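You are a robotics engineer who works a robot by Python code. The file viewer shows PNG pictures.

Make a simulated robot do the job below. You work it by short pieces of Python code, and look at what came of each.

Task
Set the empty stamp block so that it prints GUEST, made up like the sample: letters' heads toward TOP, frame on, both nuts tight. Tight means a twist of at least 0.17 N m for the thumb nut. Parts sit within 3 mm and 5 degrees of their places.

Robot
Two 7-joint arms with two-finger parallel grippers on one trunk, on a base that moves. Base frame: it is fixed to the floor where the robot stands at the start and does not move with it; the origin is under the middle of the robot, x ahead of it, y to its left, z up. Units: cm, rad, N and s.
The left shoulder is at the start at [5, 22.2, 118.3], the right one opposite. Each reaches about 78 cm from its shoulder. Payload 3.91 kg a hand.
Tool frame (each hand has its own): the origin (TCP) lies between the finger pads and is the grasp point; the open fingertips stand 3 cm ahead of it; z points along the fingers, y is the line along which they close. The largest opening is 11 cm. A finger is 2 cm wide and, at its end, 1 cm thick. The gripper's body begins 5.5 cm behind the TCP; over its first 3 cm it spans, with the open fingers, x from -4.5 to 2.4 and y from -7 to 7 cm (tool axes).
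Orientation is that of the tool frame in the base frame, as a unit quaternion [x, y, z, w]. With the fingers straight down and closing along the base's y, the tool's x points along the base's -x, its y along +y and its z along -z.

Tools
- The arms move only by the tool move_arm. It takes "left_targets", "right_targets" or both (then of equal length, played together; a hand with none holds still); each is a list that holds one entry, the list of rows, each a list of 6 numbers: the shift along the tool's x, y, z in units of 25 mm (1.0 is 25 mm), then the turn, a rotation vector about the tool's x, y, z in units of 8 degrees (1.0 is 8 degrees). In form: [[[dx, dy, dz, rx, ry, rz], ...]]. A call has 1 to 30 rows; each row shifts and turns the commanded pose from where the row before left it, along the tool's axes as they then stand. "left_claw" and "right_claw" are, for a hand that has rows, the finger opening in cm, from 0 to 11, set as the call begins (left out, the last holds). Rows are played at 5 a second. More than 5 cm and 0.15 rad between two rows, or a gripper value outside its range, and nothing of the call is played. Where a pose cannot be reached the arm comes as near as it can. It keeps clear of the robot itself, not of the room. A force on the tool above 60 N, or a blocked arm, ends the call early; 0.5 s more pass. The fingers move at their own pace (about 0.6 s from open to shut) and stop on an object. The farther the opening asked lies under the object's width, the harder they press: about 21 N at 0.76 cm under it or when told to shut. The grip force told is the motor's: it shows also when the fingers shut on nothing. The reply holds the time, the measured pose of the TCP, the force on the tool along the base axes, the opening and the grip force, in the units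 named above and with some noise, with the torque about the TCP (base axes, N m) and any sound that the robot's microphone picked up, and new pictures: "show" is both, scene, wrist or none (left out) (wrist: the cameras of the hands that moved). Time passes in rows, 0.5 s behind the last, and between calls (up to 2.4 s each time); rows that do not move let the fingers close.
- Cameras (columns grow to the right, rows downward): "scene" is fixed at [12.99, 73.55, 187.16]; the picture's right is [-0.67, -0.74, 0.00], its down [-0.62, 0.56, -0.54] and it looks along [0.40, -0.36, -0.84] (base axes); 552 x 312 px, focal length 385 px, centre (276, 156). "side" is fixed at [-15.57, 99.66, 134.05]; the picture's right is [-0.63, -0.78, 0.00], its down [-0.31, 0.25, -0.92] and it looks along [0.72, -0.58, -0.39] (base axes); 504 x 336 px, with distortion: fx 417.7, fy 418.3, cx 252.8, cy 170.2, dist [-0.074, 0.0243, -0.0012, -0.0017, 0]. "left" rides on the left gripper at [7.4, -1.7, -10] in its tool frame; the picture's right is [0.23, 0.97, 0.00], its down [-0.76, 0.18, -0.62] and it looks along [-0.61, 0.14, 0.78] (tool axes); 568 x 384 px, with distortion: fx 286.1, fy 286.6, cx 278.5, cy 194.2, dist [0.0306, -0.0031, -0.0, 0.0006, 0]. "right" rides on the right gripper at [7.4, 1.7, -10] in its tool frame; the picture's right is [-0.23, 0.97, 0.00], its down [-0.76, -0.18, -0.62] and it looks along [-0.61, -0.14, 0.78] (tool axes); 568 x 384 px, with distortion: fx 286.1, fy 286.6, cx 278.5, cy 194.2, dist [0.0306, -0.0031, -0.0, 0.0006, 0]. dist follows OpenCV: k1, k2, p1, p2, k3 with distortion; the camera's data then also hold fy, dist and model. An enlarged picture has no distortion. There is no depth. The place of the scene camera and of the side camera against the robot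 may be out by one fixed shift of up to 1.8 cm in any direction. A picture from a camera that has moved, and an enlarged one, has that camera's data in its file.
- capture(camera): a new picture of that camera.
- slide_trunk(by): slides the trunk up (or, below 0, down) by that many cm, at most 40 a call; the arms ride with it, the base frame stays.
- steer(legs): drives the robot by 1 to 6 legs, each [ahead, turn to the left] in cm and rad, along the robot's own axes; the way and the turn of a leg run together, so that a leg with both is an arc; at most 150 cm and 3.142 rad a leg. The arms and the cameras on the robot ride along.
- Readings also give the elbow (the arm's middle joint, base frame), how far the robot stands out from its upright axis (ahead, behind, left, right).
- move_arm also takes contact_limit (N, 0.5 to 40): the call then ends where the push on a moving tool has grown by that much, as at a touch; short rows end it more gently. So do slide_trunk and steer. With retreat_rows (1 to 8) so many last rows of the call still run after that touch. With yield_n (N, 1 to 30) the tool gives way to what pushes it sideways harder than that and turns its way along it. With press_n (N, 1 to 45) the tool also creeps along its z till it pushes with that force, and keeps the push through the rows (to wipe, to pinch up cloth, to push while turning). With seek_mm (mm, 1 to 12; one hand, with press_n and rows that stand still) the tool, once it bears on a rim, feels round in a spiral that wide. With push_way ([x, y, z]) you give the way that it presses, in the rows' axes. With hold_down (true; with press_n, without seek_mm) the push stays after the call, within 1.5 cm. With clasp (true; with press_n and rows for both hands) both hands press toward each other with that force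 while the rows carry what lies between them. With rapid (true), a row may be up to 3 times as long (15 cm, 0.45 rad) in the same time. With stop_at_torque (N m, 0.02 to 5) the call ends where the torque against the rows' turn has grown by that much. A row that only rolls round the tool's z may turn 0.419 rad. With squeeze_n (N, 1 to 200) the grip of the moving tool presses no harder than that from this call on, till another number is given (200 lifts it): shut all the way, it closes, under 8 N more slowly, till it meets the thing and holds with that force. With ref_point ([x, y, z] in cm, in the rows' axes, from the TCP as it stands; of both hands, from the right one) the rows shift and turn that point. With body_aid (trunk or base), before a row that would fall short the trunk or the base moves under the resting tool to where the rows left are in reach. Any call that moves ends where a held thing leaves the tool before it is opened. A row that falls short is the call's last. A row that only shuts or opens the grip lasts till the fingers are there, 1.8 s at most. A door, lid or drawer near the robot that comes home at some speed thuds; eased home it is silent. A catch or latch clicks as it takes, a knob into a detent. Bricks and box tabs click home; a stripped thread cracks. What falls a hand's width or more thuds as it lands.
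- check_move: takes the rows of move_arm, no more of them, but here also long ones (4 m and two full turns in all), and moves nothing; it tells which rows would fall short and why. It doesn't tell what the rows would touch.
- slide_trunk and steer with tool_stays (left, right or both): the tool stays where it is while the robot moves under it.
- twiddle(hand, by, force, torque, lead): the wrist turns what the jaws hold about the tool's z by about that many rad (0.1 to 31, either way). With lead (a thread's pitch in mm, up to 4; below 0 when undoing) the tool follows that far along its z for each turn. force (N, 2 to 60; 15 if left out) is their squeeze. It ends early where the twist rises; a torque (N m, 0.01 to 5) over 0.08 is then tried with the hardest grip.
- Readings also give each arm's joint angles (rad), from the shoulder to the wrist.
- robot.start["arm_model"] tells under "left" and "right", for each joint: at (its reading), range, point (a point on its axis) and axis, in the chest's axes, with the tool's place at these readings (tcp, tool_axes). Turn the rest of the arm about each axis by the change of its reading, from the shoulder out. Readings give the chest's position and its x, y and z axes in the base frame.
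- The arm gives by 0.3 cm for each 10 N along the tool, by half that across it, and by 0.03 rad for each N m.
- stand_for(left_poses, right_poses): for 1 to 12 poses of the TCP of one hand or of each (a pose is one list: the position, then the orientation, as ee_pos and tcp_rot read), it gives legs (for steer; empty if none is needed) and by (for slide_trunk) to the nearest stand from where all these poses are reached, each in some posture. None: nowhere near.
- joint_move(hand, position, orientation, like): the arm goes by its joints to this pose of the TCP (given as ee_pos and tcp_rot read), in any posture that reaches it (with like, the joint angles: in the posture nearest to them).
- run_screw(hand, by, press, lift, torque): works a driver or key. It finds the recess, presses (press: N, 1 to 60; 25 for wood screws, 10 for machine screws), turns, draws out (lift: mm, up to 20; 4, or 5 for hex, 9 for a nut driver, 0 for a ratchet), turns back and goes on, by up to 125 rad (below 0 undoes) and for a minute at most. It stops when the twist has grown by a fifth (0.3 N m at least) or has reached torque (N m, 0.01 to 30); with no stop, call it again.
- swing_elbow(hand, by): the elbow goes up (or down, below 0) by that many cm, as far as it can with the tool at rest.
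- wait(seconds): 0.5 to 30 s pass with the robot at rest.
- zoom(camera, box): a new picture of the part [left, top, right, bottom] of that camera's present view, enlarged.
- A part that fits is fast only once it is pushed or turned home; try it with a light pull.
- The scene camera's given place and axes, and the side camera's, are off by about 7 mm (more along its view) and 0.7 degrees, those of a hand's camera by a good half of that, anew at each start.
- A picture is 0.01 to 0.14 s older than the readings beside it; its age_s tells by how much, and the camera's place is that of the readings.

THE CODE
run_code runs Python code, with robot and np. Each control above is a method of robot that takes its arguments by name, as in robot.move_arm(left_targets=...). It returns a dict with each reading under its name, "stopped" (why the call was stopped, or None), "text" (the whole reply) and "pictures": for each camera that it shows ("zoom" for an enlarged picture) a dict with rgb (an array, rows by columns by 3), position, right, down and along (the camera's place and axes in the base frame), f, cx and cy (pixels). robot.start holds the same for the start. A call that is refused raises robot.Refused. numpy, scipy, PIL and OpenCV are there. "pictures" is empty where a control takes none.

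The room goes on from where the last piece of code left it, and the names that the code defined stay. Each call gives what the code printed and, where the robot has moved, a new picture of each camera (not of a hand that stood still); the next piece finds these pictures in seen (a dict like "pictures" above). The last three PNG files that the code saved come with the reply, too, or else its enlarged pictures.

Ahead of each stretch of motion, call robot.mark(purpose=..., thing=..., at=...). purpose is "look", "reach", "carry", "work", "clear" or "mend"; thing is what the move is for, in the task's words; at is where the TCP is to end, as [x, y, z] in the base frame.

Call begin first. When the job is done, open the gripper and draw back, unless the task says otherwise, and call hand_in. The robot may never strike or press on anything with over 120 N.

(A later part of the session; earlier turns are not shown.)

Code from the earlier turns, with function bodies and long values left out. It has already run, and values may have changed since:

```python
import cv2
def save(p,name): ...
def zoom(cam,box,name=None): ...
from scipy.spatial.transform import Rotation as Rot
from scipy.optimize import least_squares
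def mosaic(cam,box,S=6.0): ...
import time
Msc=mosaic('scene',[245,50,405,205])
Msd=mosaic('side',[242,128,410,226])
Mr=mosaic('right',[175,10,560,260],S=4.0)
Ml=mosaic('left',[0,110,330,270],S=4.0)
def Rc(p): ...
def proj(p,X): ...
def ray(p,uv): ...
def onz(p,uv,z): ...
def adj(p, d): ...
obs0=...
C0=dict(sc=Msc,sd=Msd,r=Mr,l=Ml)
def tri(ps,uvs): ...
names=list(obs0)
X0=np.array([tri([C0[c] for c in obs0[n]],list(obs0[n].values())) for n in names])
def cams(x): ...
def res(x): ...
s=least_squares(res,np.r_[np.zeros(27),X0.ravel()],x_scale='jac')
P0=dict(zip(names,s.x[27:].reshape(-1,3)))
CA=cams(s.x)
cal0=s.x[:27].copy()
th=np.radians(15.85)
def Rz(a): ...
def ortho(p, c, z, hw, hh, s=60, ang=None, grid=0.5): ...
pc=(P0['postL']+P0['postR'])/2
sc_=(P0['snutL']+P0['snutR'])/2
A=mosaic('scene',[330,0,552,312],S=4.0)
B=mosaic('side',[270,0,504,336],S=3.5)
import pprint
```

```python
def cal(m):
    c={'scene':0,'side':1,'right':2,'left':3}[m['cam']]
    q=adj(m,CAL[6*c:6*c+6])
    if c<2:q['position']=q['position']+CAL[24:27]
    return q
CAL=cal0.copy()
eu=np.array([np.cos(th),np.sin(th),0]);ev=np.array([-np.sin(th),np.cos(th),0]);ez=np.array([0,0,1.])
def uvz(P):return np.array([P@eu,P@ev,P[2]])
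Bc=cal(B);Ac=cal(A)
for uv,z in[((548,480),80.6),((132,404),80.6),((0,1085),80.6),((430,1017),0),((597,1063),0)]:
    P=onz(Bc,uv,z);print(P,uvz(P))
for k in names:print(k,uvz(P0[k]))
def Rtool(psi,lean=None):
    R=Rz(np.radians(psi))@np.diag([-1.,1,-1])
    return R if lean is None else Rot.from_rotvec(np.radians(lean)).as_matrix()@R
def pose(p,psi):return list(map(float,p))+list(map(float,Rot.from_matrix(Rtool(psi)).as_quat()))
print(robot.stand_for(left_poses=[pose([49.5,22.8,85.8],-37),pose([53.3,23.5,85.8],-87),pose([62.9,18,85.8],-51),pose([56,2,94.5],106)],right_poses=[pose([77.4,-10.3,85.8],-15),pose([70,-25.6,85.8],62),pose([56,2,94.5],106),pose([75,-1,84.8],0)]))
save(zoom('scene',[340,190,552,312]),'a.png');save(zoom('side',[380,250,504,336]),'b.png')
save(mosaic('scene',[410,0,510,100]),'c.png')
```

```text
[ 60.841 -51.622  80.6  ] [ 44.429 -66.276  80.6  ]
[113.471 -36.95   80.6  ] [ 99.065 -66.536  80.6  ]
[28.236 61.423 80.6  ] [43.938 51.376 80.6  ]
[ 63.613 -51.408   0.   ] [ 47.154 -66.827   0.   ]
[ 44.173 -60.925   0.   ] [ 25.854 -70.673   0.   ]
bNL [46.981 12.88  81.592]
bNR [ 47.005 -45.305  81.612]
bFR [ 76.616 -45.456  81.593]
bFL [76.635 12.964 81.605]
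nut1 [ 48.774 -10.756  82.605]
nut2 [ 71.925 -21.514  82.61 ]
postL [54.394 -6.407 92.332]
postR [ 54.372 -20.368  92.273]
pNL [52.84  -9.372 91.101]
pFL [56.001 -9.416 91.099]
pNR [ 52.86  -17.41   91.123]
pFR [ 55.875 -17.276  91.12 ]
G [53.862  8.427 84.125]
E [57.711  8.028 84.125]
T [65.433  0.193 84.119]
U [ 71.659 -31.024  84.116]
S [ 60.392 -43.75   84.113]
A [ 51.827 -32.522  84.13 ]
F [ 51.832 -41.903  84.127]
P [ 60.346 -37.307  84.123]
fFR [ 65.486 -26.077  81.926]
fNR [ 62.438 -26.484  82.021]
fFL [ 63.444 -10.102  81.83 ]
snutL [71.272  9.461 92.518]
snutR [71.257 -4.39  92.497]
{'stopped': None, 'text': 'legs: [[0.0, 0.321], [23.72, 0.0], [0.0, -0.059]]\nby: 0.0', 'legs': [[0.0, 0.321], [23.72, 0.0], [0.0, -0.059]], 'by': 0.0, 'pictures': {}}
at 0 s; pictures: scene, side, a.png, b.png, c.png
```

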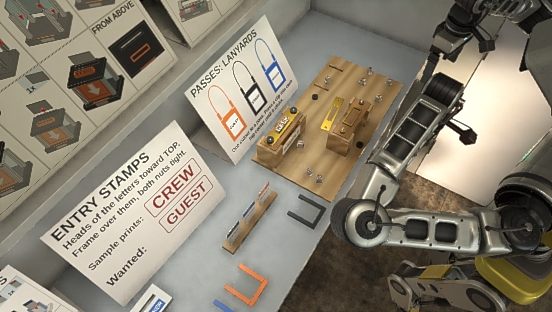

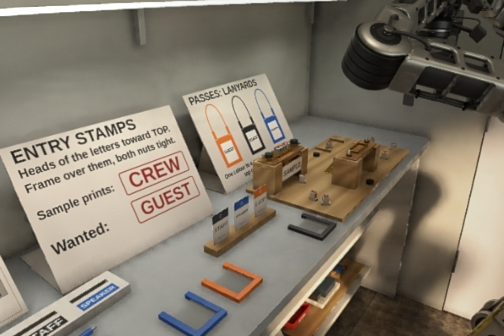

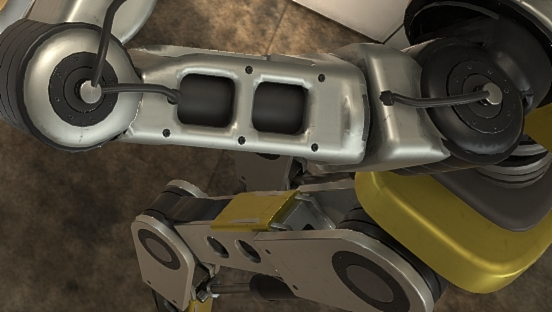

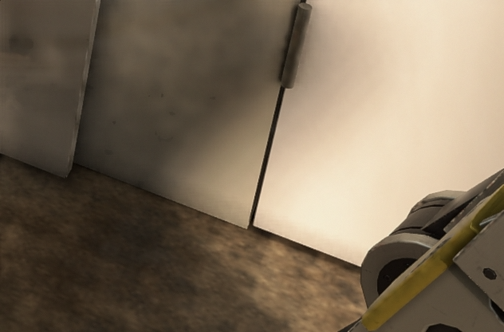

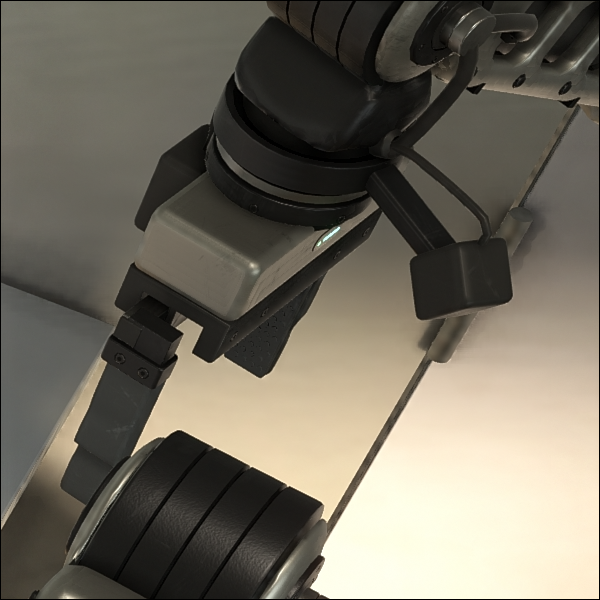

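```python
def zc(cam,box):
    p=zoom(cam,box);p['cam']=cam;return cal(p)
za=zc('scene',[340,190,552,312]);zb=zc('side',[380,250,504,336])
kn=tri([za,zb],[(160,245),(405,272)]);print('knee',kn,proj(za,kn),proj(zb,kn))
Gm=cal(mosaic('scene',[410,0,510,100]))
tp=np.array(robot.start['right_ee_pos']);Rr=Rot.from_quat(robot.start['right_tcp_rot']).as_matrix()
for uv in[(114,303),(213,363),(192,353)]:
    print((onz(Gm,uv,tp[2]+5.5)-tp)@Rr)
Rf=zc('right',[0,0,568,384]);Lf=zc('left',[0,0,568,384])
save(cv2.resize(Rf['rgb'],None,fx=2,fy=2),'a.png');save(cv2.resize(Lf['rgb'],None,fx=2,fy=2),'b.png')
AM=robot.start['arm_model']
def fk(h,q):
    m=AM[h];R=np.eye(3);t=np.zeros(3);pts=[]
    for i in range(7):
        a=np.array(m['axis'][i]);a/=np.linalg.norm(a);p=np.array(m['point'][i]);pts.append(R@p+t)
        Ri=Rot.from_rotvec(a*(q[i]-m['at'][i])).as_matrix()
        t=R@(p-Ri@p)+t;R=R@Ri
    return R@np.array(m['tcp'])+t,R@np.array(m['tool_axes']).T,np.array(pts)
for h in('left','right'):
    for q4 in(0.035,0.3,0.6,0.9,1.2):
        q=list(AM[h]['at']);q[3]=q4;_,_,pts=fk(h,q);print(h,q4,np.linalg.norm(pts[5]-pts[1]))
```

```text
knee [ 8.613 25.032 72.892] [191.47 257.76] [330.693 256.695]
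[-2.371  4.97  -5.49 ]
[ 2.257  4.945 -5.49 ]
[ 1.381  5.08  -5.49 ]
left 0.035 58.63431806241079
left 0.3 58.513382400496155
left 0.6 57.13973501334258
left 0.9 54.48323785010271
left 1.2 50.603610365265226
right 0.035 58.61761868596998
right 0.3 58.49703850688388
right 0.6 57.124138725151745
right 0.9 54.46873934316131
right 1.2 50.59053513926758
at 0 s; pictures: a.png, b.png
```

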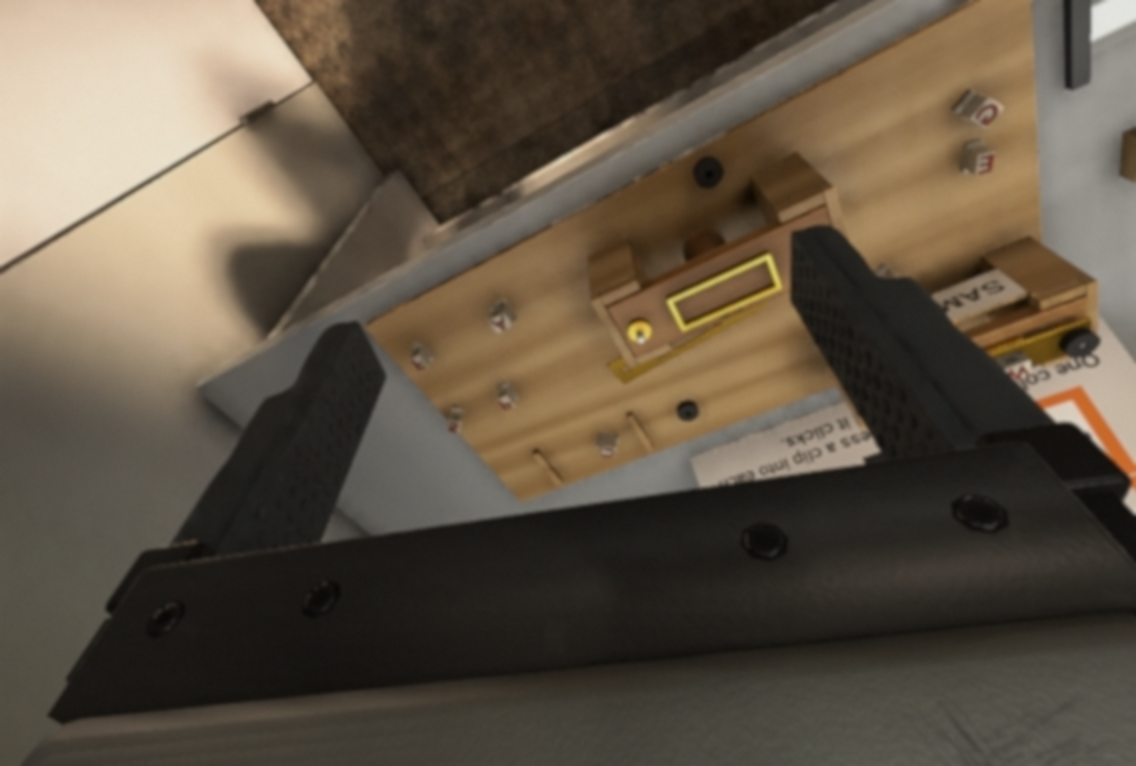

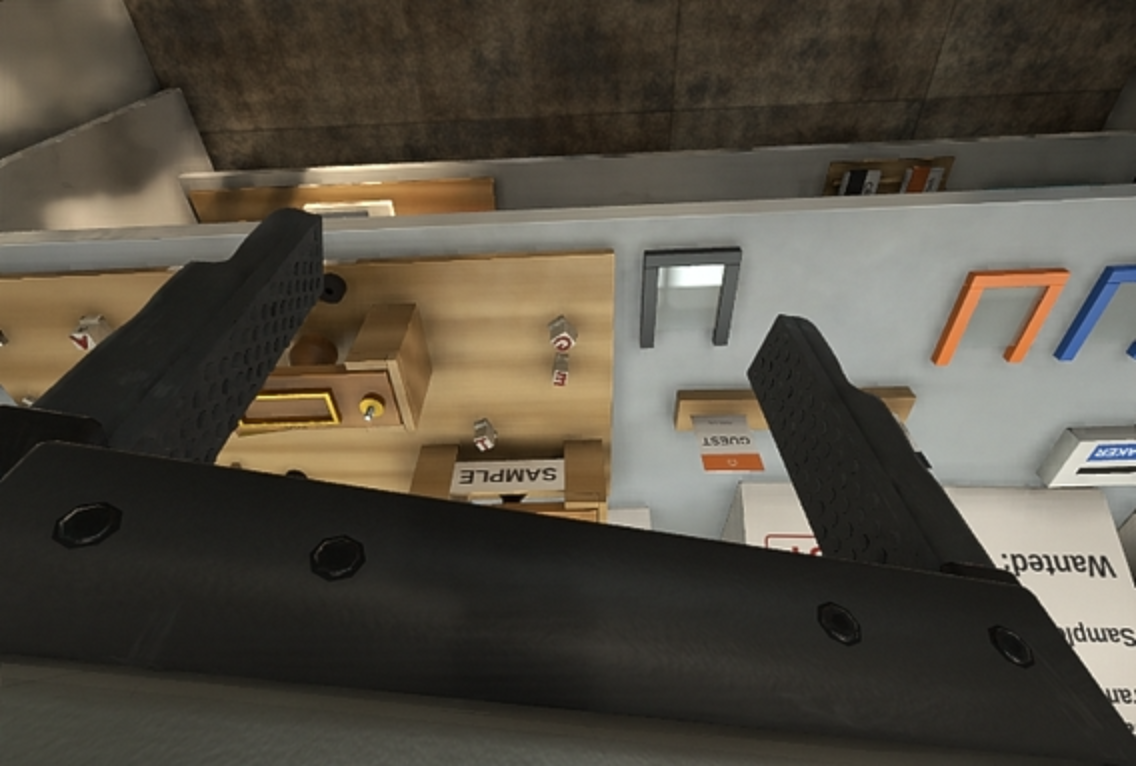

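```python
def plane_view(p,O,ax,ay,hw,hh,s=80,grid=0.5):
    W,H=int(2*hw*s),int(2*hh*s)
    jj,ii=np.meshgrid(np.arange(W),np.arange(H))
    X=O+((jj-W/2)/s)[...,None]*ax+((ii-H/2)/s)[...,None]*ay
    uv=proj(p,X).astype(np.float32)
    im=cv2.remap(p['rgb'],uv[...,0],uv[...,1],cv2.INTER_CUBIC)
    im=(255*(im/255.)**GAM).astype(np.uint8)
    if grid:
        for k in range(-40,41):
            for m in range(-40,41):
                x,y=int(W/2+k*grid*s),int(H/2+m*grid*s)
                if 0<=x<W and 0<=y<H: cv2.circle(im,(x,y),3 if k==0 and m==0 else 1,(0,255,255) if(k%2==0 and m%2==0) else (0,120,255),-1)
    return im
GAM=0.5
ims=[]
for h in('left','right'):
    m=cal(mosaic(h,[0,90,568,300],S=4));tp=np.array(robot.start[h+'_ee_pos']);R=Rot.from_quat(robot.start[h+'_tcp_rot']).as_matrix()
    for sg in(-1,1): ims.append(plane_view(m,tp+R@[0,5.5*sg,0],R[:,0],R[:,2],2,4.2))
save(np.hstack(ims),'a.png')
def ony(p,uv,y):
    d=ray(p,uv);return p['position']+d*(y-p['position'][1])/d[1]
for y in(12,15,18):print(ony(za,(160,245),y))
for y in(-3,-6,-9):print(ony(zb,(405,272),y))
GAM=1
save(np.vstack([ortho(CA[c],P0['T']+2*eu,90.3,9.5,5.2,s=50) for c in('sc','l')]),'b.png')
save(np.vstack([ortho(CA[c],P0['T']+2*eu,81.6,9.5,5.2,s=50) for c in('sc','l')]),'c.png')
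```

```text
[11.441 12.    37.097]
[11.535 15.    44.474]
[11.63  18.    51.852]
[12.171 -3.    52.035]
[12.938 -6.    49.631]
[13.705 -9.    47.227]
at 0 s; pictures: a.png, b.png, c.png
```

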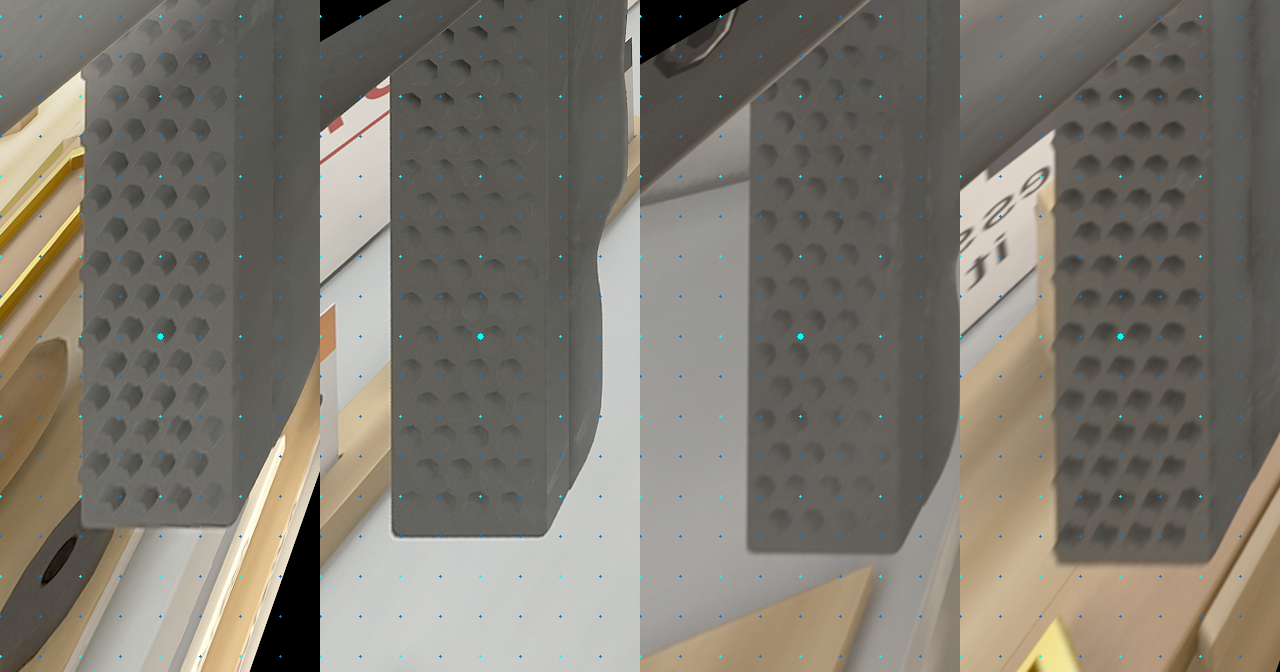

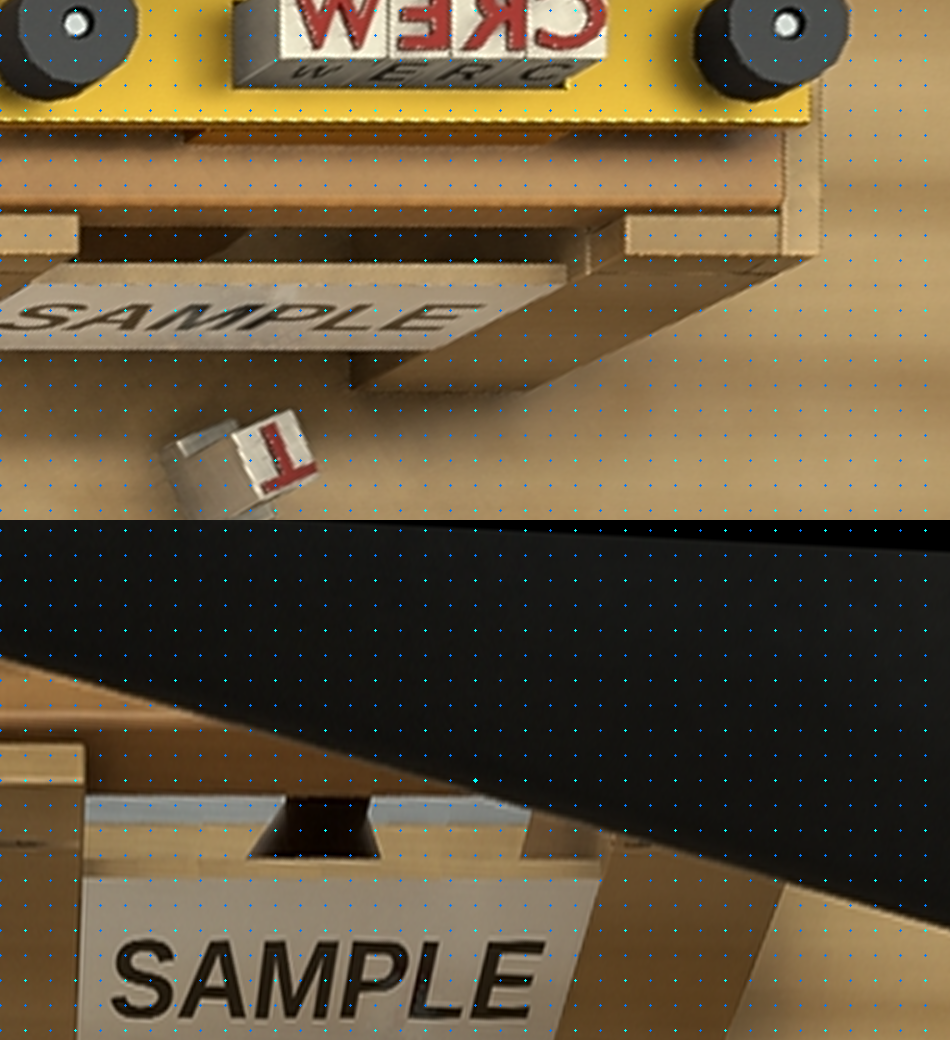

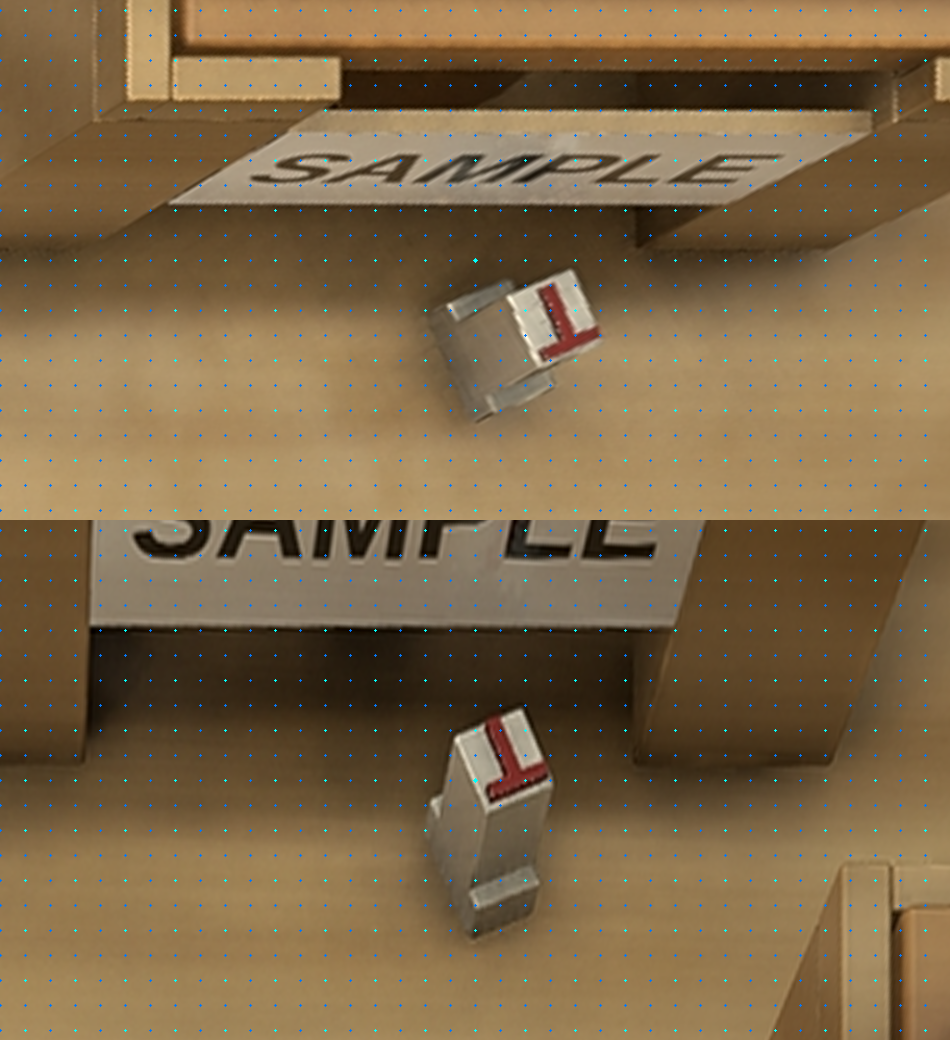

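```python
robot.mark(purpose='reach',thing='letters on the stamp board',at=[40.3,27.0,115.3])
last=robot.steer(legs=[[17,0.27]])
print(last['text'])
```

```text
t: 1.8
left_ee_pos: [40.36, 26.99, 115.38]
left_tcp_rot: [-0.135, 0.991, -0.001, 0.0]
left_ft_force: [0.4, -0.1, 0.7]
left_moment: [0.01, 0.02, 0.01]
left_width: 10.99
left_gripper_force: 0.1
left_joint angles: [1.854, 0.897, -1.23, 2.225, -1.066, 1.887, -1.698]
left_elbow: [28.54, 51.34, 124.61]
right_ee_pos: [56.93, 6.37, 119.59]
right_tcp_rot: [-0.133, 0.991, 0.002, 0.0]
right_ft_force: [-0.6, -0.1, -0.5]
right_moment: [0.01, 0.01, 0.0]
right_width: 11.01
right_gripper_force: 0.1
right_joint angles: [1.834, 0.384, -1.222, 1.627, -1.276, 1.99, -1.792]
right_elbow: [56.16, -19.62, 126.48]
trunk travel left (down, up): [-42.5, 5.7]
robot x, y, heading: [16.6, 2.05, 0.272]
stands out: [44.3, 29.3, 50.9, 38.3]
chest position: [16.84, 2.2, 118.29]
chest axes: [[0.9642, 0.2651, -0.0003], [-0.2651, 0.9642, -0.0001], [0.0002, 0.0002, 1.0]]
at 2 s; pictures: scene, right, left, side
```

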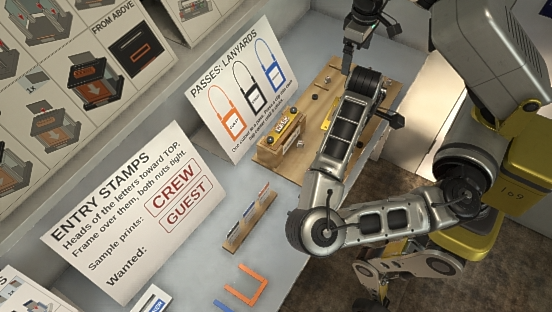

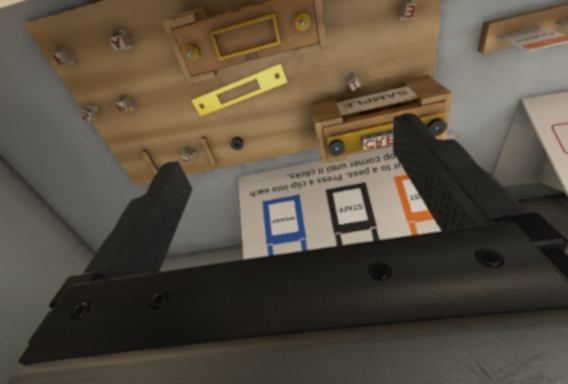

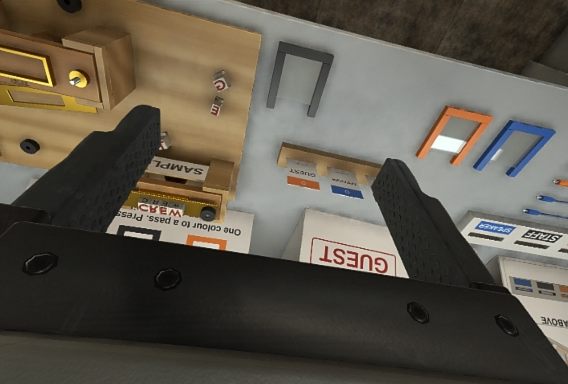

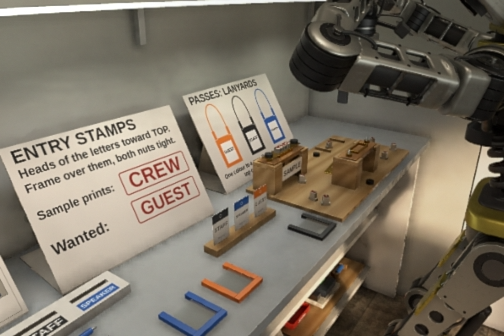

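```python
Mr1=mosaic('right',[10,0,470,200],S=3.5);Ml1=mosaic('left',[0,0,290,235],S=4.0)
save(Mr1,'a.png');save(Ml1,'b.png')
print(np.array([t['position'] for t in Mr1['tiles']]))
r=robot.capture(camera='left');print(r.keys(),r['text'])
for m,n in((Mr1,'r'),(Ml1,'l')):
    print(n,{k:np.round(proj(cal(m),P0[k])).tolist() for k in names})
```

```text
[[ 49.38   6.1  129.78]
 [ 49.38   6.1  129.78]
 [ 49.38   6.1  129.78]
 [ 49.38   6.1  129.78]
 [ 49.38   6.1  129.78]
 [ 49.38   6.1  129.78]
 [ 49.38   6.1  129.78]
 [ 49.38   6.1  129.78]]
dict_keys(['stopped', 'text', 'taken', 'pictures']) taken
r {'bNL': [1516.0, -369.0], 'bNR': [51.0, 92.0], 'bFR': [426.0, 644.0], 'bFL': [1450.0, 431.0], 'nut1': [853.0, -97.0], 'nut2': [780.0, 501.0], 'postL': [1012.0, 81.0], 'postR': [614.0, 188.0], 'pNL': [913.0, 47.0], 'pFL': [933.0, 150.0], 'pNR': [684.0, 112.0], 'pFR': [719.0, 203.0], 'G': [1396.0, -80.0], 'E': [1381.0, 44.0], 'T': [1192.0, 290.0], 'U': [603.0, 547.0], 'S': [256.0, 403.0], 'A': [362.0, 150.0], 'F': [165.0, 207.0], 'P': [376.0, 372.0], 'fFR': [653.0, 401.0], 'fNR': [620.0, 345.0], 'fFL': [956.0, 284.0], 'snutL': [1479.0, 446.0], 'snutR': [1133.0, 516.0]}
l {'bNL': [1030.0, 133.0], 'bNR': [-1150.0, -425.0], 'bFR': [-470.0, 558.0], 'bFL': [920.0, 795.0], 'nut1': [264.0, 10.0], 'nut2': [108.0, 586.0], 'postL': [280.0, 325.0], 'postR': [-296.0, 202.0], 'pNL': [176.0, 230.0], 'pFL': [204.0, 343.0], 'pNR': [-156.0, 158.0], 'pFR': [-103.0, 276.0], 'G': [865.0, 331.0], 'E': [844.0, 432.0], 'T': [630.0, 572.0], 'U': [-186.0, 552.0], 'S': [-801.0, 162.0], 'A': [-561.0, -64.0], 'F': [-964.0, -158.0], 'P': [-563.0, 210.0], 'fFR': [-63.0, 409.0], 'fNR': [-110.0, 328.0], 'fFL': [375.0, 447.0], 'snutL': [813.0, 857.0], 'snutR': [433.0, 796.0]}
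at 2 s; pictures: a.png, b.png
```

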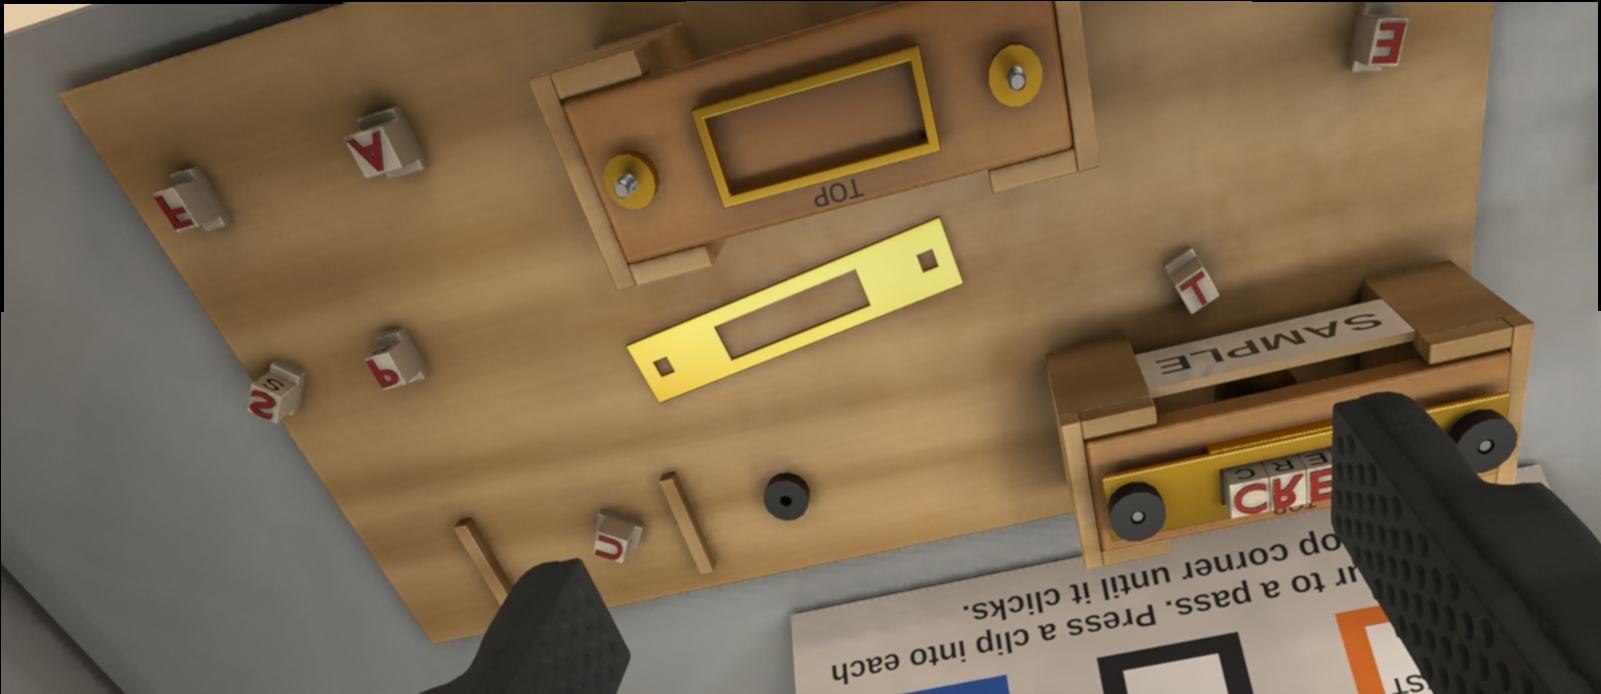

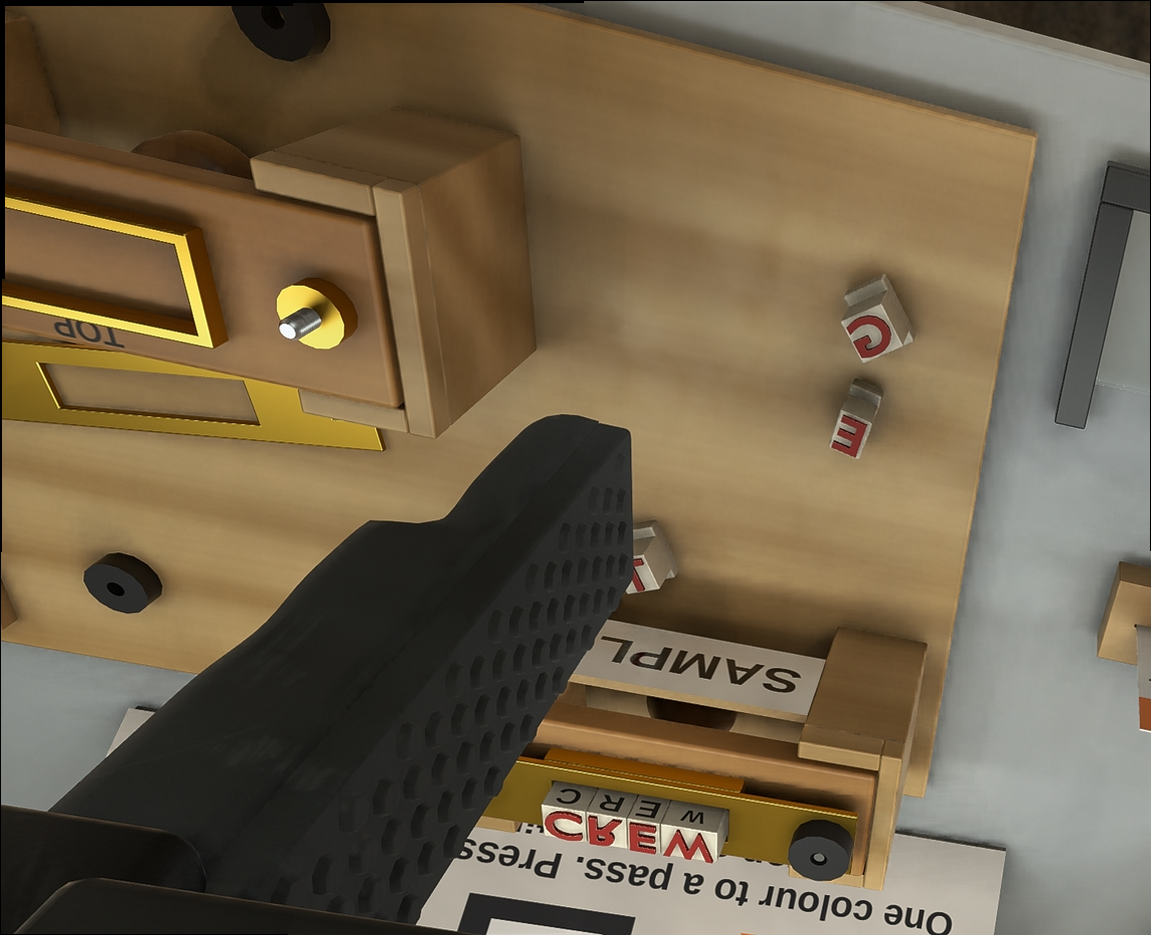

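```python
mount_s={'left':[],'right':[]}
def tcp(r,h):return np.array(r[h+'_ee_pos'],float),Rot.from_quat(r[h+'_tcp_rot']).as_matrix()
def addmount(r,h,p):
    t,R=tcp(r,h);mount_s[h].append((R.T@(p['position']-t),R.T@Rc(p)))
addmount(robot.start,'left',Ml);addmount(robot.start,'right',Mr);addmount(last,'left',Ml1);addmount(last,'right',Mr1)
for h in mount_s:
    for a,b in mount_s[h]:print(h,a,np.round(b.T.ravel(),4).tolist())
print(last['left_ee_pos'],last['left_tcp_rot'])
print(seen['left']['position'],Ml1['position'],robot.capture(camera='left')['pictures']['left']['position'])
ims=[]
FT={}
for h,bs in(('left',[[115,95,209,159],[340,145,434,209]]),('right',[[130,150,224,214],[360,105,454,169]])):
    row=[]
    for i,b in enumerate(bs):
        p=zoom(h,b);p['cam']=h;FT[h,i]=p;row.append((255*(p['rgb']/255.)**0.5).astype(np.uint8)[:380,:560])
    ims.append(np.hstack(row))
save(np.vstack(ims),'a.png')
```

```text
left [  7.294  -1.786 -10.056] [0.2267, 0.974, 0.0001, -0.7618, 0.1774, -0.623, -0.6068, 0.1411, 0.7822]
left [ 7.322 -1.713 -9.925] [0.2271, 0.9739, 0.0, -0.7615, 0.1776, -0.6234, -0.6071, 0.1415, 0.7819]
right [  7.42    1.64  -10.067] [-0.2292, 0.9734, 0.0014, -0.7611, -0.1783, -0.6236, -0.6068, -0.144, 0.7817]
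right [  7.349   1.771 -10.187] [-0.2254, 0.9743, 0.0016, -0.7629, -0.1755, -0.6222, -0.6059, -0.1415, 0.7828]
[40.36, 26.99, 115.38] [-0.135, 0.991, -0.001, 0.0]
[ 33.76  23.4  125.31] [ 33.76  23.4  125.31] [ 33.76  23.4  125.31]
at 2 s; pictures: a.png
```

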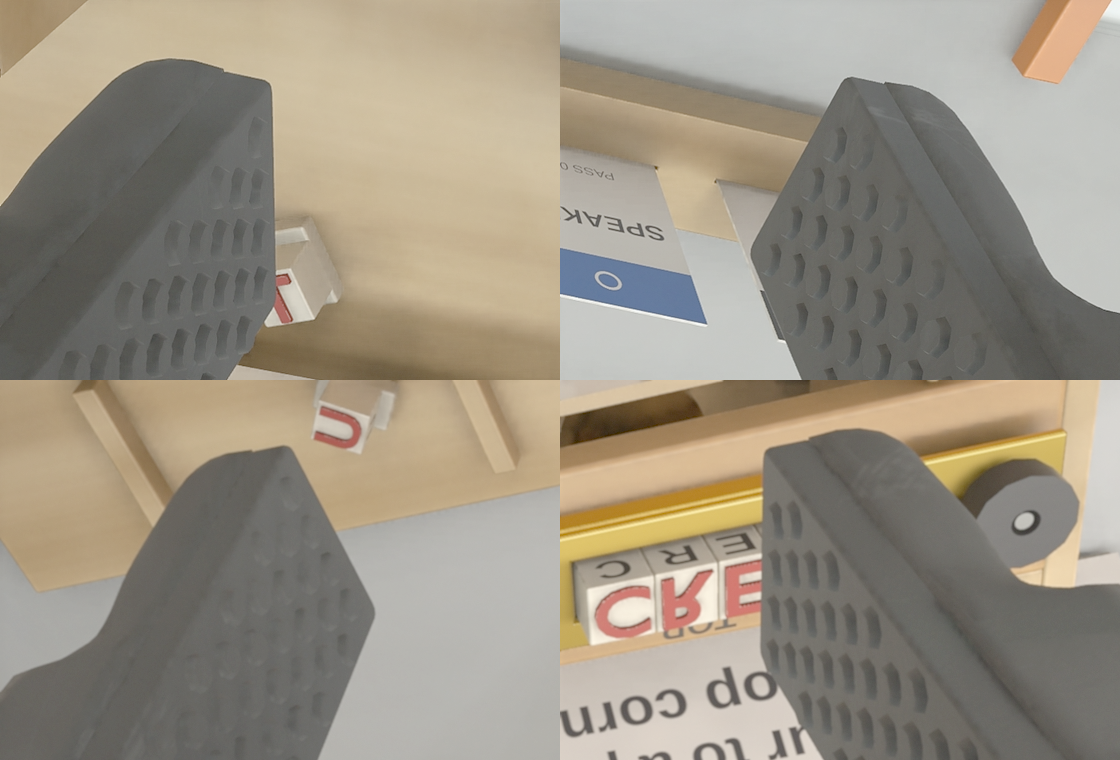

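```python
MOUNT={}
for h,sg in(('left',-1),('right',1)):
    pos=np.array([7.37,1.717*sg,-10.]);al=np.array([0,0,-0.5])-pos;al/=np.linalg.norm(al)
    rt=np.array([-1.717*sg,7.37,0]);rt/=np.linalg.norm(rt);MOUNT[h]=dict(position=pos,right=rt,down=np.cross(al,rt),along=al)
def intool(m):
    q=dict(m);q.update(MOUNT[m['cam']]);return q
def tool_of(m):
    M=MOUNT[m['cam']];R=Rc(m)@Rc(M).T;return m['position']-R@M['position'],R
V=dict(sc=Msc,sd=Msd,r=Mr,l=Ml,r1=Mr1,l1=Ml1)
OB={v:{} for v in V}
for n in obs0:
    for c,uv in obs0[n].items():OB[c][n]=uv
OB['r1']=dict(bNR=(60,96),bFR=(433,643),nut2=(786,500),postL=(1017,78),postR=(621,187),pNL=(919,45),pFL=(940,149),pNR=(692,112),pFR=(725,208),E=(1388,42),T=(1196,289),U=(610,547),S=(264,404),A=(369,151),F=(174,210),P=(384,373),fFR=(660,402),fNR=(626,347),fFL=(963,283),snutL=(1485,446),snutR=(1137,516))
OB['l1']=dict(bNL=(1036,136),bFL=(925,797),nut1=(274,15),nut2=(116,589),postL=(287,329),pNL=(185,235),pFL=(213,348),G=(869,336),E=(849,436),fFL=(383,450),snutL=(818,858))
FTO=[(FT['left',0],(1,-1),(272,80)),(FT['left',0],(-1,-1),(275,303)),(FT['left',1],(1,1),(289,75)),(FT['left',1],(-1,1),(189,252)),
(FT['right',0],(1,-1),(291,64)),(FT['right',0],(-1,-1),(378,233)),(FT['right',1],(1,1),(203,69)),(FT['right',1],(-1,1),(201,280))]
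CI={'scene':0,'side':1,'right':2,'left':3}
PT=dict(P0);DV={};FG=np.array([1.0,5.5,2.8])
GROUPS=[['bNL','bNR','bFR','bFL'],list('GETUSAFP'),['pNL','pFL','pNR','pFR'],['nut1','nut2'],['postL','postR'],['fFR','fNR','fFL']]
def light(m):return {k:v for k,v in m.items() if k not in('rgb','tiles')}
def viewcam(m,c,d):
    i=CI[m['cam']]
    if i>=2 and d is not None:
        t,R=tool_of(m);dR=Rot.from_rotvec(d[3:]).as_matrix();q=dict(m)
        q['position']=t+d[:3]+dR@(m['position']-t);q['right'],q['down'],q['along']=(dR@Rc(m)).T;m=q
    q=adj(m,c[6*i:6*i+6])
    if i<2:q['position']=q['position']+c[24:27]
    return q
def BA(verbose=True):
    global CAL,FG
    ns=sorted({n for v in OB for n in OB[v]});hv=[v for v in V if CI[V[v]['cam']]>=2]
    for n in ns:
        if n not in PT:
            vs=[v for v in OB if n in OB[v]];PT[n]=tri([cal(V[v]) for v in vs],[OB[v][n] for v in vs])
    L={v:light(V[v]) for v in V};F=[(intool(light(p)),s,uv) for p,s,uv in FTO]
    idx={v:[ns.index(n) for n in OB[v]] for v in V};uvs={v:np.array(list(OB[v].values()),float) for v in V}
    def unp(x):return x[:27],x[27:30],dict(zip(hv,x[30:30+6*len(hv)].reshape(-1,6))),x[30+6*len(hv):].reshape(-1,3)
    def res(x):
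        c,fg,dv,X=unp(x);r=[]
        for v in V:
            q=viewcam(L[v],c,dv.get(v));P=X[idx[v]]
            sg=np.sqrt(1.0+(0.02*q['f']/np.linalg.norm(P-q['position'],axis=1))**2)
            r.append(((proj(q,P)-uvs[v])/sg[:,None]).ravel())
        for p,s,uv in F:r.append((proj(viewcam(p,c,None),fg*[s[0],s[1],1])-uv)/3)
        r.append((fg-[1,5.5,2.9])/[0.05,0.06,0.25])
        for i in range(4):
            s=(0.5,0.007) if i<2 else (0.28,0.0045)
            r+=[c[6*i:6*i+3]/s[0],c[6*i+3:6*i+6]/s[1]]
        r.append(c[24:27]/0.9)
        for v in hv:r+=[dv[v][:3]/0.05,dv[v][3:]/0.0015]
        for g in GROUPS:
            z=np.array([X[ns.index(k),2] for k in g if k in ns]);r.append((z-z.mean())/0.02)
        return np.concatenate(r)
    x0=np.r_[CAL,FG,np.concatenate([DV.get(v,np.zeros(6)) for v in hv]),np.concatenate([PT[n] for n in ns])]
    s=least_squares(res,x0,x_scale='jac',loss='soft_l1',f_scale=2,max_nfev=12)
    CAL,FG,dv,X=unp(s.x);DV.update(dv);PT.update(zip(ns,X))
    sd=np.sqrt(np.diag(np.linalg.inv(s.jac.T@s.jac)))
    print('cost',s.cost,len(s.fun),len(s.x));print(CAL[:24].reshape(4,6),CAL[24:],'FG',FG,sd[27:30]);print('sd',sd[12:24],sd[-3:])
    for v in V:
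        e=proj(VC(v),X[idx[v]])-uvs[v];k=np.argmax(np.abs(e).max(1))
        print(v,DV.get(v,''),'rms %.1f'%np.sqrt((e**2).mean()),list(OB[v])[k],e[k])
    if verbose:
        for n in ns:print(n,PT[n],uvz(PT[n]))
def VC(v):return viewcam(V[v],CAL,DV.get(v))
t0=time.time();BA();print(time.time()-t0)
```

```text
cost 61.095242331459175 307 129
[[ 0.286  0.086 -0.917  0.008 -0.004 -0.003]
 [-0.309  0.209  0.638 -0.004  0.002  0.   ]
 [-0.215 -0.023 -0.38   0.001 -0.003 -0.007]
 [ 0.061  0.008  0.389 -0.005  0.005 -0.002]] [ 0.513 -0.034  0.375] FG [0.974 5.541 2.759] [0.014 0.054 0.182]
sd [0.036 0.113 0.17  0.002 0.002 0.002 0.034 0.112 0.166 0.002 0.002 0.001] [0.162 0.075 0.233]
sc  rms 0.8 fNR [-0.096  3.362]
sd  rms 0.8 snutL [0.588 2.129]
r [-0.011  0.037 -0.005  0.001  0.     0.001] rms 0.9 fNR [-0.658  2.579]
l [ 0.012  0.033  0.019  0.002 -0.001  0.001] rms 0.5 G [ 1.361 -0.026]
r1 [ 0.013 -0.053 -0.043 -0.001 -0.    -0.001] rms 0.6 pFR [ 0.365 -2.716]
l1 [-0.018 -0.019  0.032 -0.001 -0.    -0.   ] rms 0.5 snutL [0.154 1.271]
A [ 59.051 -17.372  83.92 ] [ 52.061 -32.84   83.92 ]
E [53.442 23.501 83.918] [57.828  8.011 83.918]
F [ 61.709 -26.48   83.916] [ 52.131 -42.328  83.916]
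G [49.627 22.811 83.917] [53.971  8.39  83.917]
P [ 68.647 -19.619  83.914] [ 60.679 -37.622  83.914]
S [ 70.482 -25.875  83.909] [ 60.735 -44.141  83.909]
T [63.105 18.033 83.908] [65.631  0.112 83.908]
U [ 77.811 -10.398  83.913] [ 72.013 -31.254  83.913]
bFL [70.359 33.516 81.376] [76.838 13.025 81.376]
bFR [ 86.656 -23.033  81.37 ] [ 77.071 -45.825  81.37 ]
bNL [41.722 25.207 81.37 ] [47.02  12.854 81.37 ]
bNR [ 57.992 -31.161  81.378] [ 47.276 -45.815  81.378]
fFL [63.986  7.595 81.664] [ 63.628 -10.17   81.664]
fFR [70.504 -7.328 81.668] [ 65.822 -26.305  81.668]
fNR [67.729 -8.603 81.669] [ 62.804 -26.774  81.669]
nut1 [50.015  2.895 82.405] [ 48.904 -10.876  82.405]
nut2 [75.41  -1.117 82.41 ] [ 72.237 -21.671  82.41 ]
pFL [56.61   6.203 90.956] [56.152 -9.494 90.956]
pFR [58.771 -1.467 90.964] [ 56.136 -17.463  90.964]
pNL [53.541  5.362 90.961] [52.97  -9.465 90.961]
pNR [55.822 -2.386 90.972] [ 53.048 -17.541  90.972]
postL [54.202  8.629 92.18 ] [54.498 -6.503 92.18 ]
postR [58.063 -4.823 92.176] [ 54.538 -20.498  92.176]
snutL [66.151 28.65  92.323] [71.46   9.493 92.323]
snutR [70.026 15.215 92.301] [71.519 -4.489 92.301]
0.9348368644714355
at 2 s; pictures: none, as the robot has not moved
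```

```python
from scipy.spatial.transform import Slerp
from scipy.ndimage import gaussian_filter1d
def RT(psi,lean=0):return Rz(np.radians(psi))@np.diag([-1.,1,-1])@Rot.from_euler('y',np.radians(lean)).as_matrix()
def psi_of(R):return np.degrees(np.arctan2(-R[0,1],R[1,1]))
def wrap(a):return (a+180)%360-180
CUR={h:tcp(last,h) for h in('left','right')}
for h,v in(('left','l1'),('right','r1')):
    t,R=tool_of(V[v]);CUR[h]=((t+CUR[h][0])/2,RT(15.4))
PSI={'left':15.4,'right':15.4}
def dense(h,wps,rnd=1.5):
    t0,R0=CUR[h];ps0=PSI[h]+wrap(psi_of(R0)-PSI[h])
    K=[np.r_[t0,ps0,Rot.from_matrix(RT(ps0).T@R0).as_rotvec()]]
    for w in wps:
        tl=w[2] if len(w)>2 else 0
        K.append(np.r_[w[0],w[1],K[-1][4:] if tl is None else ([0,np.radians(tl),0] if np.isscalar(tl) else tl)])
    K=np.array(K)
    def cost(D):return np.maximum(np.linalg.norm(D[:,:3],axis=1),np.sqrt(np.radians(D[:,3])**2+(D[:,4:]**2).sum(1))*31)+1e-6
    s=np.r_[0,np.cumsum(cost(np.diff(K,axis=0)))];N=600;ss=np.linspace(0,s[-1],N)
    Q=np.stack([np.interp(ss,s,K[:,i]) for i in range(7)],1)
    if rnd and len(wps)>1:
        sg=min(rnd/s[-1]*N,N/6);E=np.vstack([2*Q[0]-Q[:0:-1],Q,2*Q[-1]-Q[-2::-1]])
        Q=gaussian_filter1d(E,sg,axis=0)[N-1:2*N-1]
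    return Q,np.r_[0,np.cumsum(cost(np.diff(Q,axis=0)))]
def prof(n):
    i=np.arange(n);w=np.minimum(1,np.minimum((i+1)/2.5,(n-i)/3.5));return np.cumsum(w)/w.sum()
def plan(paths,step=4.3,rnd=1.5,nmin=1):
    D={h:dense(h,w,rnd) for h,w in paths.items()};Lm=max(d[1][-1] for d in D.values());n=nmin
    while np.diff(np.r_[0,prof(n)]).max()*Lm>step:n+=1
    out={}
    for h,(Q,s) in D.items():
        q=np.stack([np.interp(prof(n)*s[-1],s,Q[:,i]) for i in range(7)],1)
        t,R=CUR[h];rows=[]
        for k in q:
            R2=RT(k[3])@Rot.from_rotvec(k[4:]).as_matrix()
            rows.append([float(a) for a in np.r_[R.T@(k[:3]-t)/2.5,Rot.from_matrix(R.T@R2).as_rotvec()/np.radians(8)]]);t,R=k[:3],R2
        out[h]=(rows,(t,R),q[-1,3],q)
    return out
def rep(r,hs=('left','right')):
    print('t',r['t'],'stopped:',r['stopped'],'chest',r['chest position'])
    for h in hs:
        t,R=tcp(r,h);print(h,t,'uvz',uvz(t),'psi %.2f'%psi_of(R),'z',R[:,2],'err',t-CUR[h][0],'\n   F',r[h+'_ft_force'],'M',r[h+'_moment'],'w',r[h+'_width'],r[h+'_gripper_force'],'q',r[h+'_joint angles'],'elbow uv',uvz(np.array(r[h+'_elbow'])))
    for l in r['text'].split('\n'):
        if l.split(':')[0] not in robot.start:print('  >',l)
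def check(paths,**k):
    pl=plan(paths,**k);print({h:len(pl[h][0]) for h in pl},robot.check_move(**{h+'_targets':[pl[h][0][:30]] for h in pl})['text'])
def go(paths,claw={},step=4.3,rnd=1.5,nmin=1,hold=0,pre=0,**kw):
    global last
    pl=plan(paths,step,rnd,nmin);rows={h:[[0.]*6]*pre+pl[h][0]+[[0.]*6]*hold for h in pl};n=len(next(iter(rows.values())))
    for i in range(0,n,30):
        a={h+'_targets':[rows[h][i:i+30]] for h in pl}
        if i==0:a.update({h+'_claw':c for h,c in claw.items()})
        last=robot.move_arm(**a,**kw)
        if last['stopped']:break
    for h in pl:
        CUR[h]=tcp(last,h) if last['stopped'] else pl[h][1];PSI[h]=pl[h][2]
    print('rows',n);rep(last,list(pl));return last
def mark(p,t,at):robot.mark(purpose=p,thing=t,at=[float(a) for a in at])
ZB=PT['bNL'][2];TIP=2.8
Rt=RT(39,-7)
gT=np.r_[PT['T'][:2],ZB+1.2]-Rt@[-0.2,0,TIP]
hT=gT-Rt[:,2]*4.5
gS=np.r_[PT['S'][:2],ZB+1.15]-RT(-118)@[0.45,0,TIP]
hS=gS+[0,0,4.5]
print(gT,hT,uvz(hT),hS)
p1={'left':[(hT-Rt[:,2]*9,39,-7),(hT,39,-7)],'right':[(hS+[0,0,11],-112),(hS,-118)]}
check(p1)
save(np.vstack([np.hstack([ortho(VC(c),PT[k],83.85,2,2,s=60,ang=np.radians(a)) for k,a in zip('GUEST',(-127,-105,-177,-28,-141))]) for c in('sc','r','r1','l')]),'b.png')
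```

```text
[62.686 17.693 85.324] [62.26  17.348 89.791] [64.631 -0.316 89.791] [ 70.271 -26.272  89.82 ]
{'left': 21, 'right': 21} every row is in reach
at 2 s; pictures: scene, side, b.png
```

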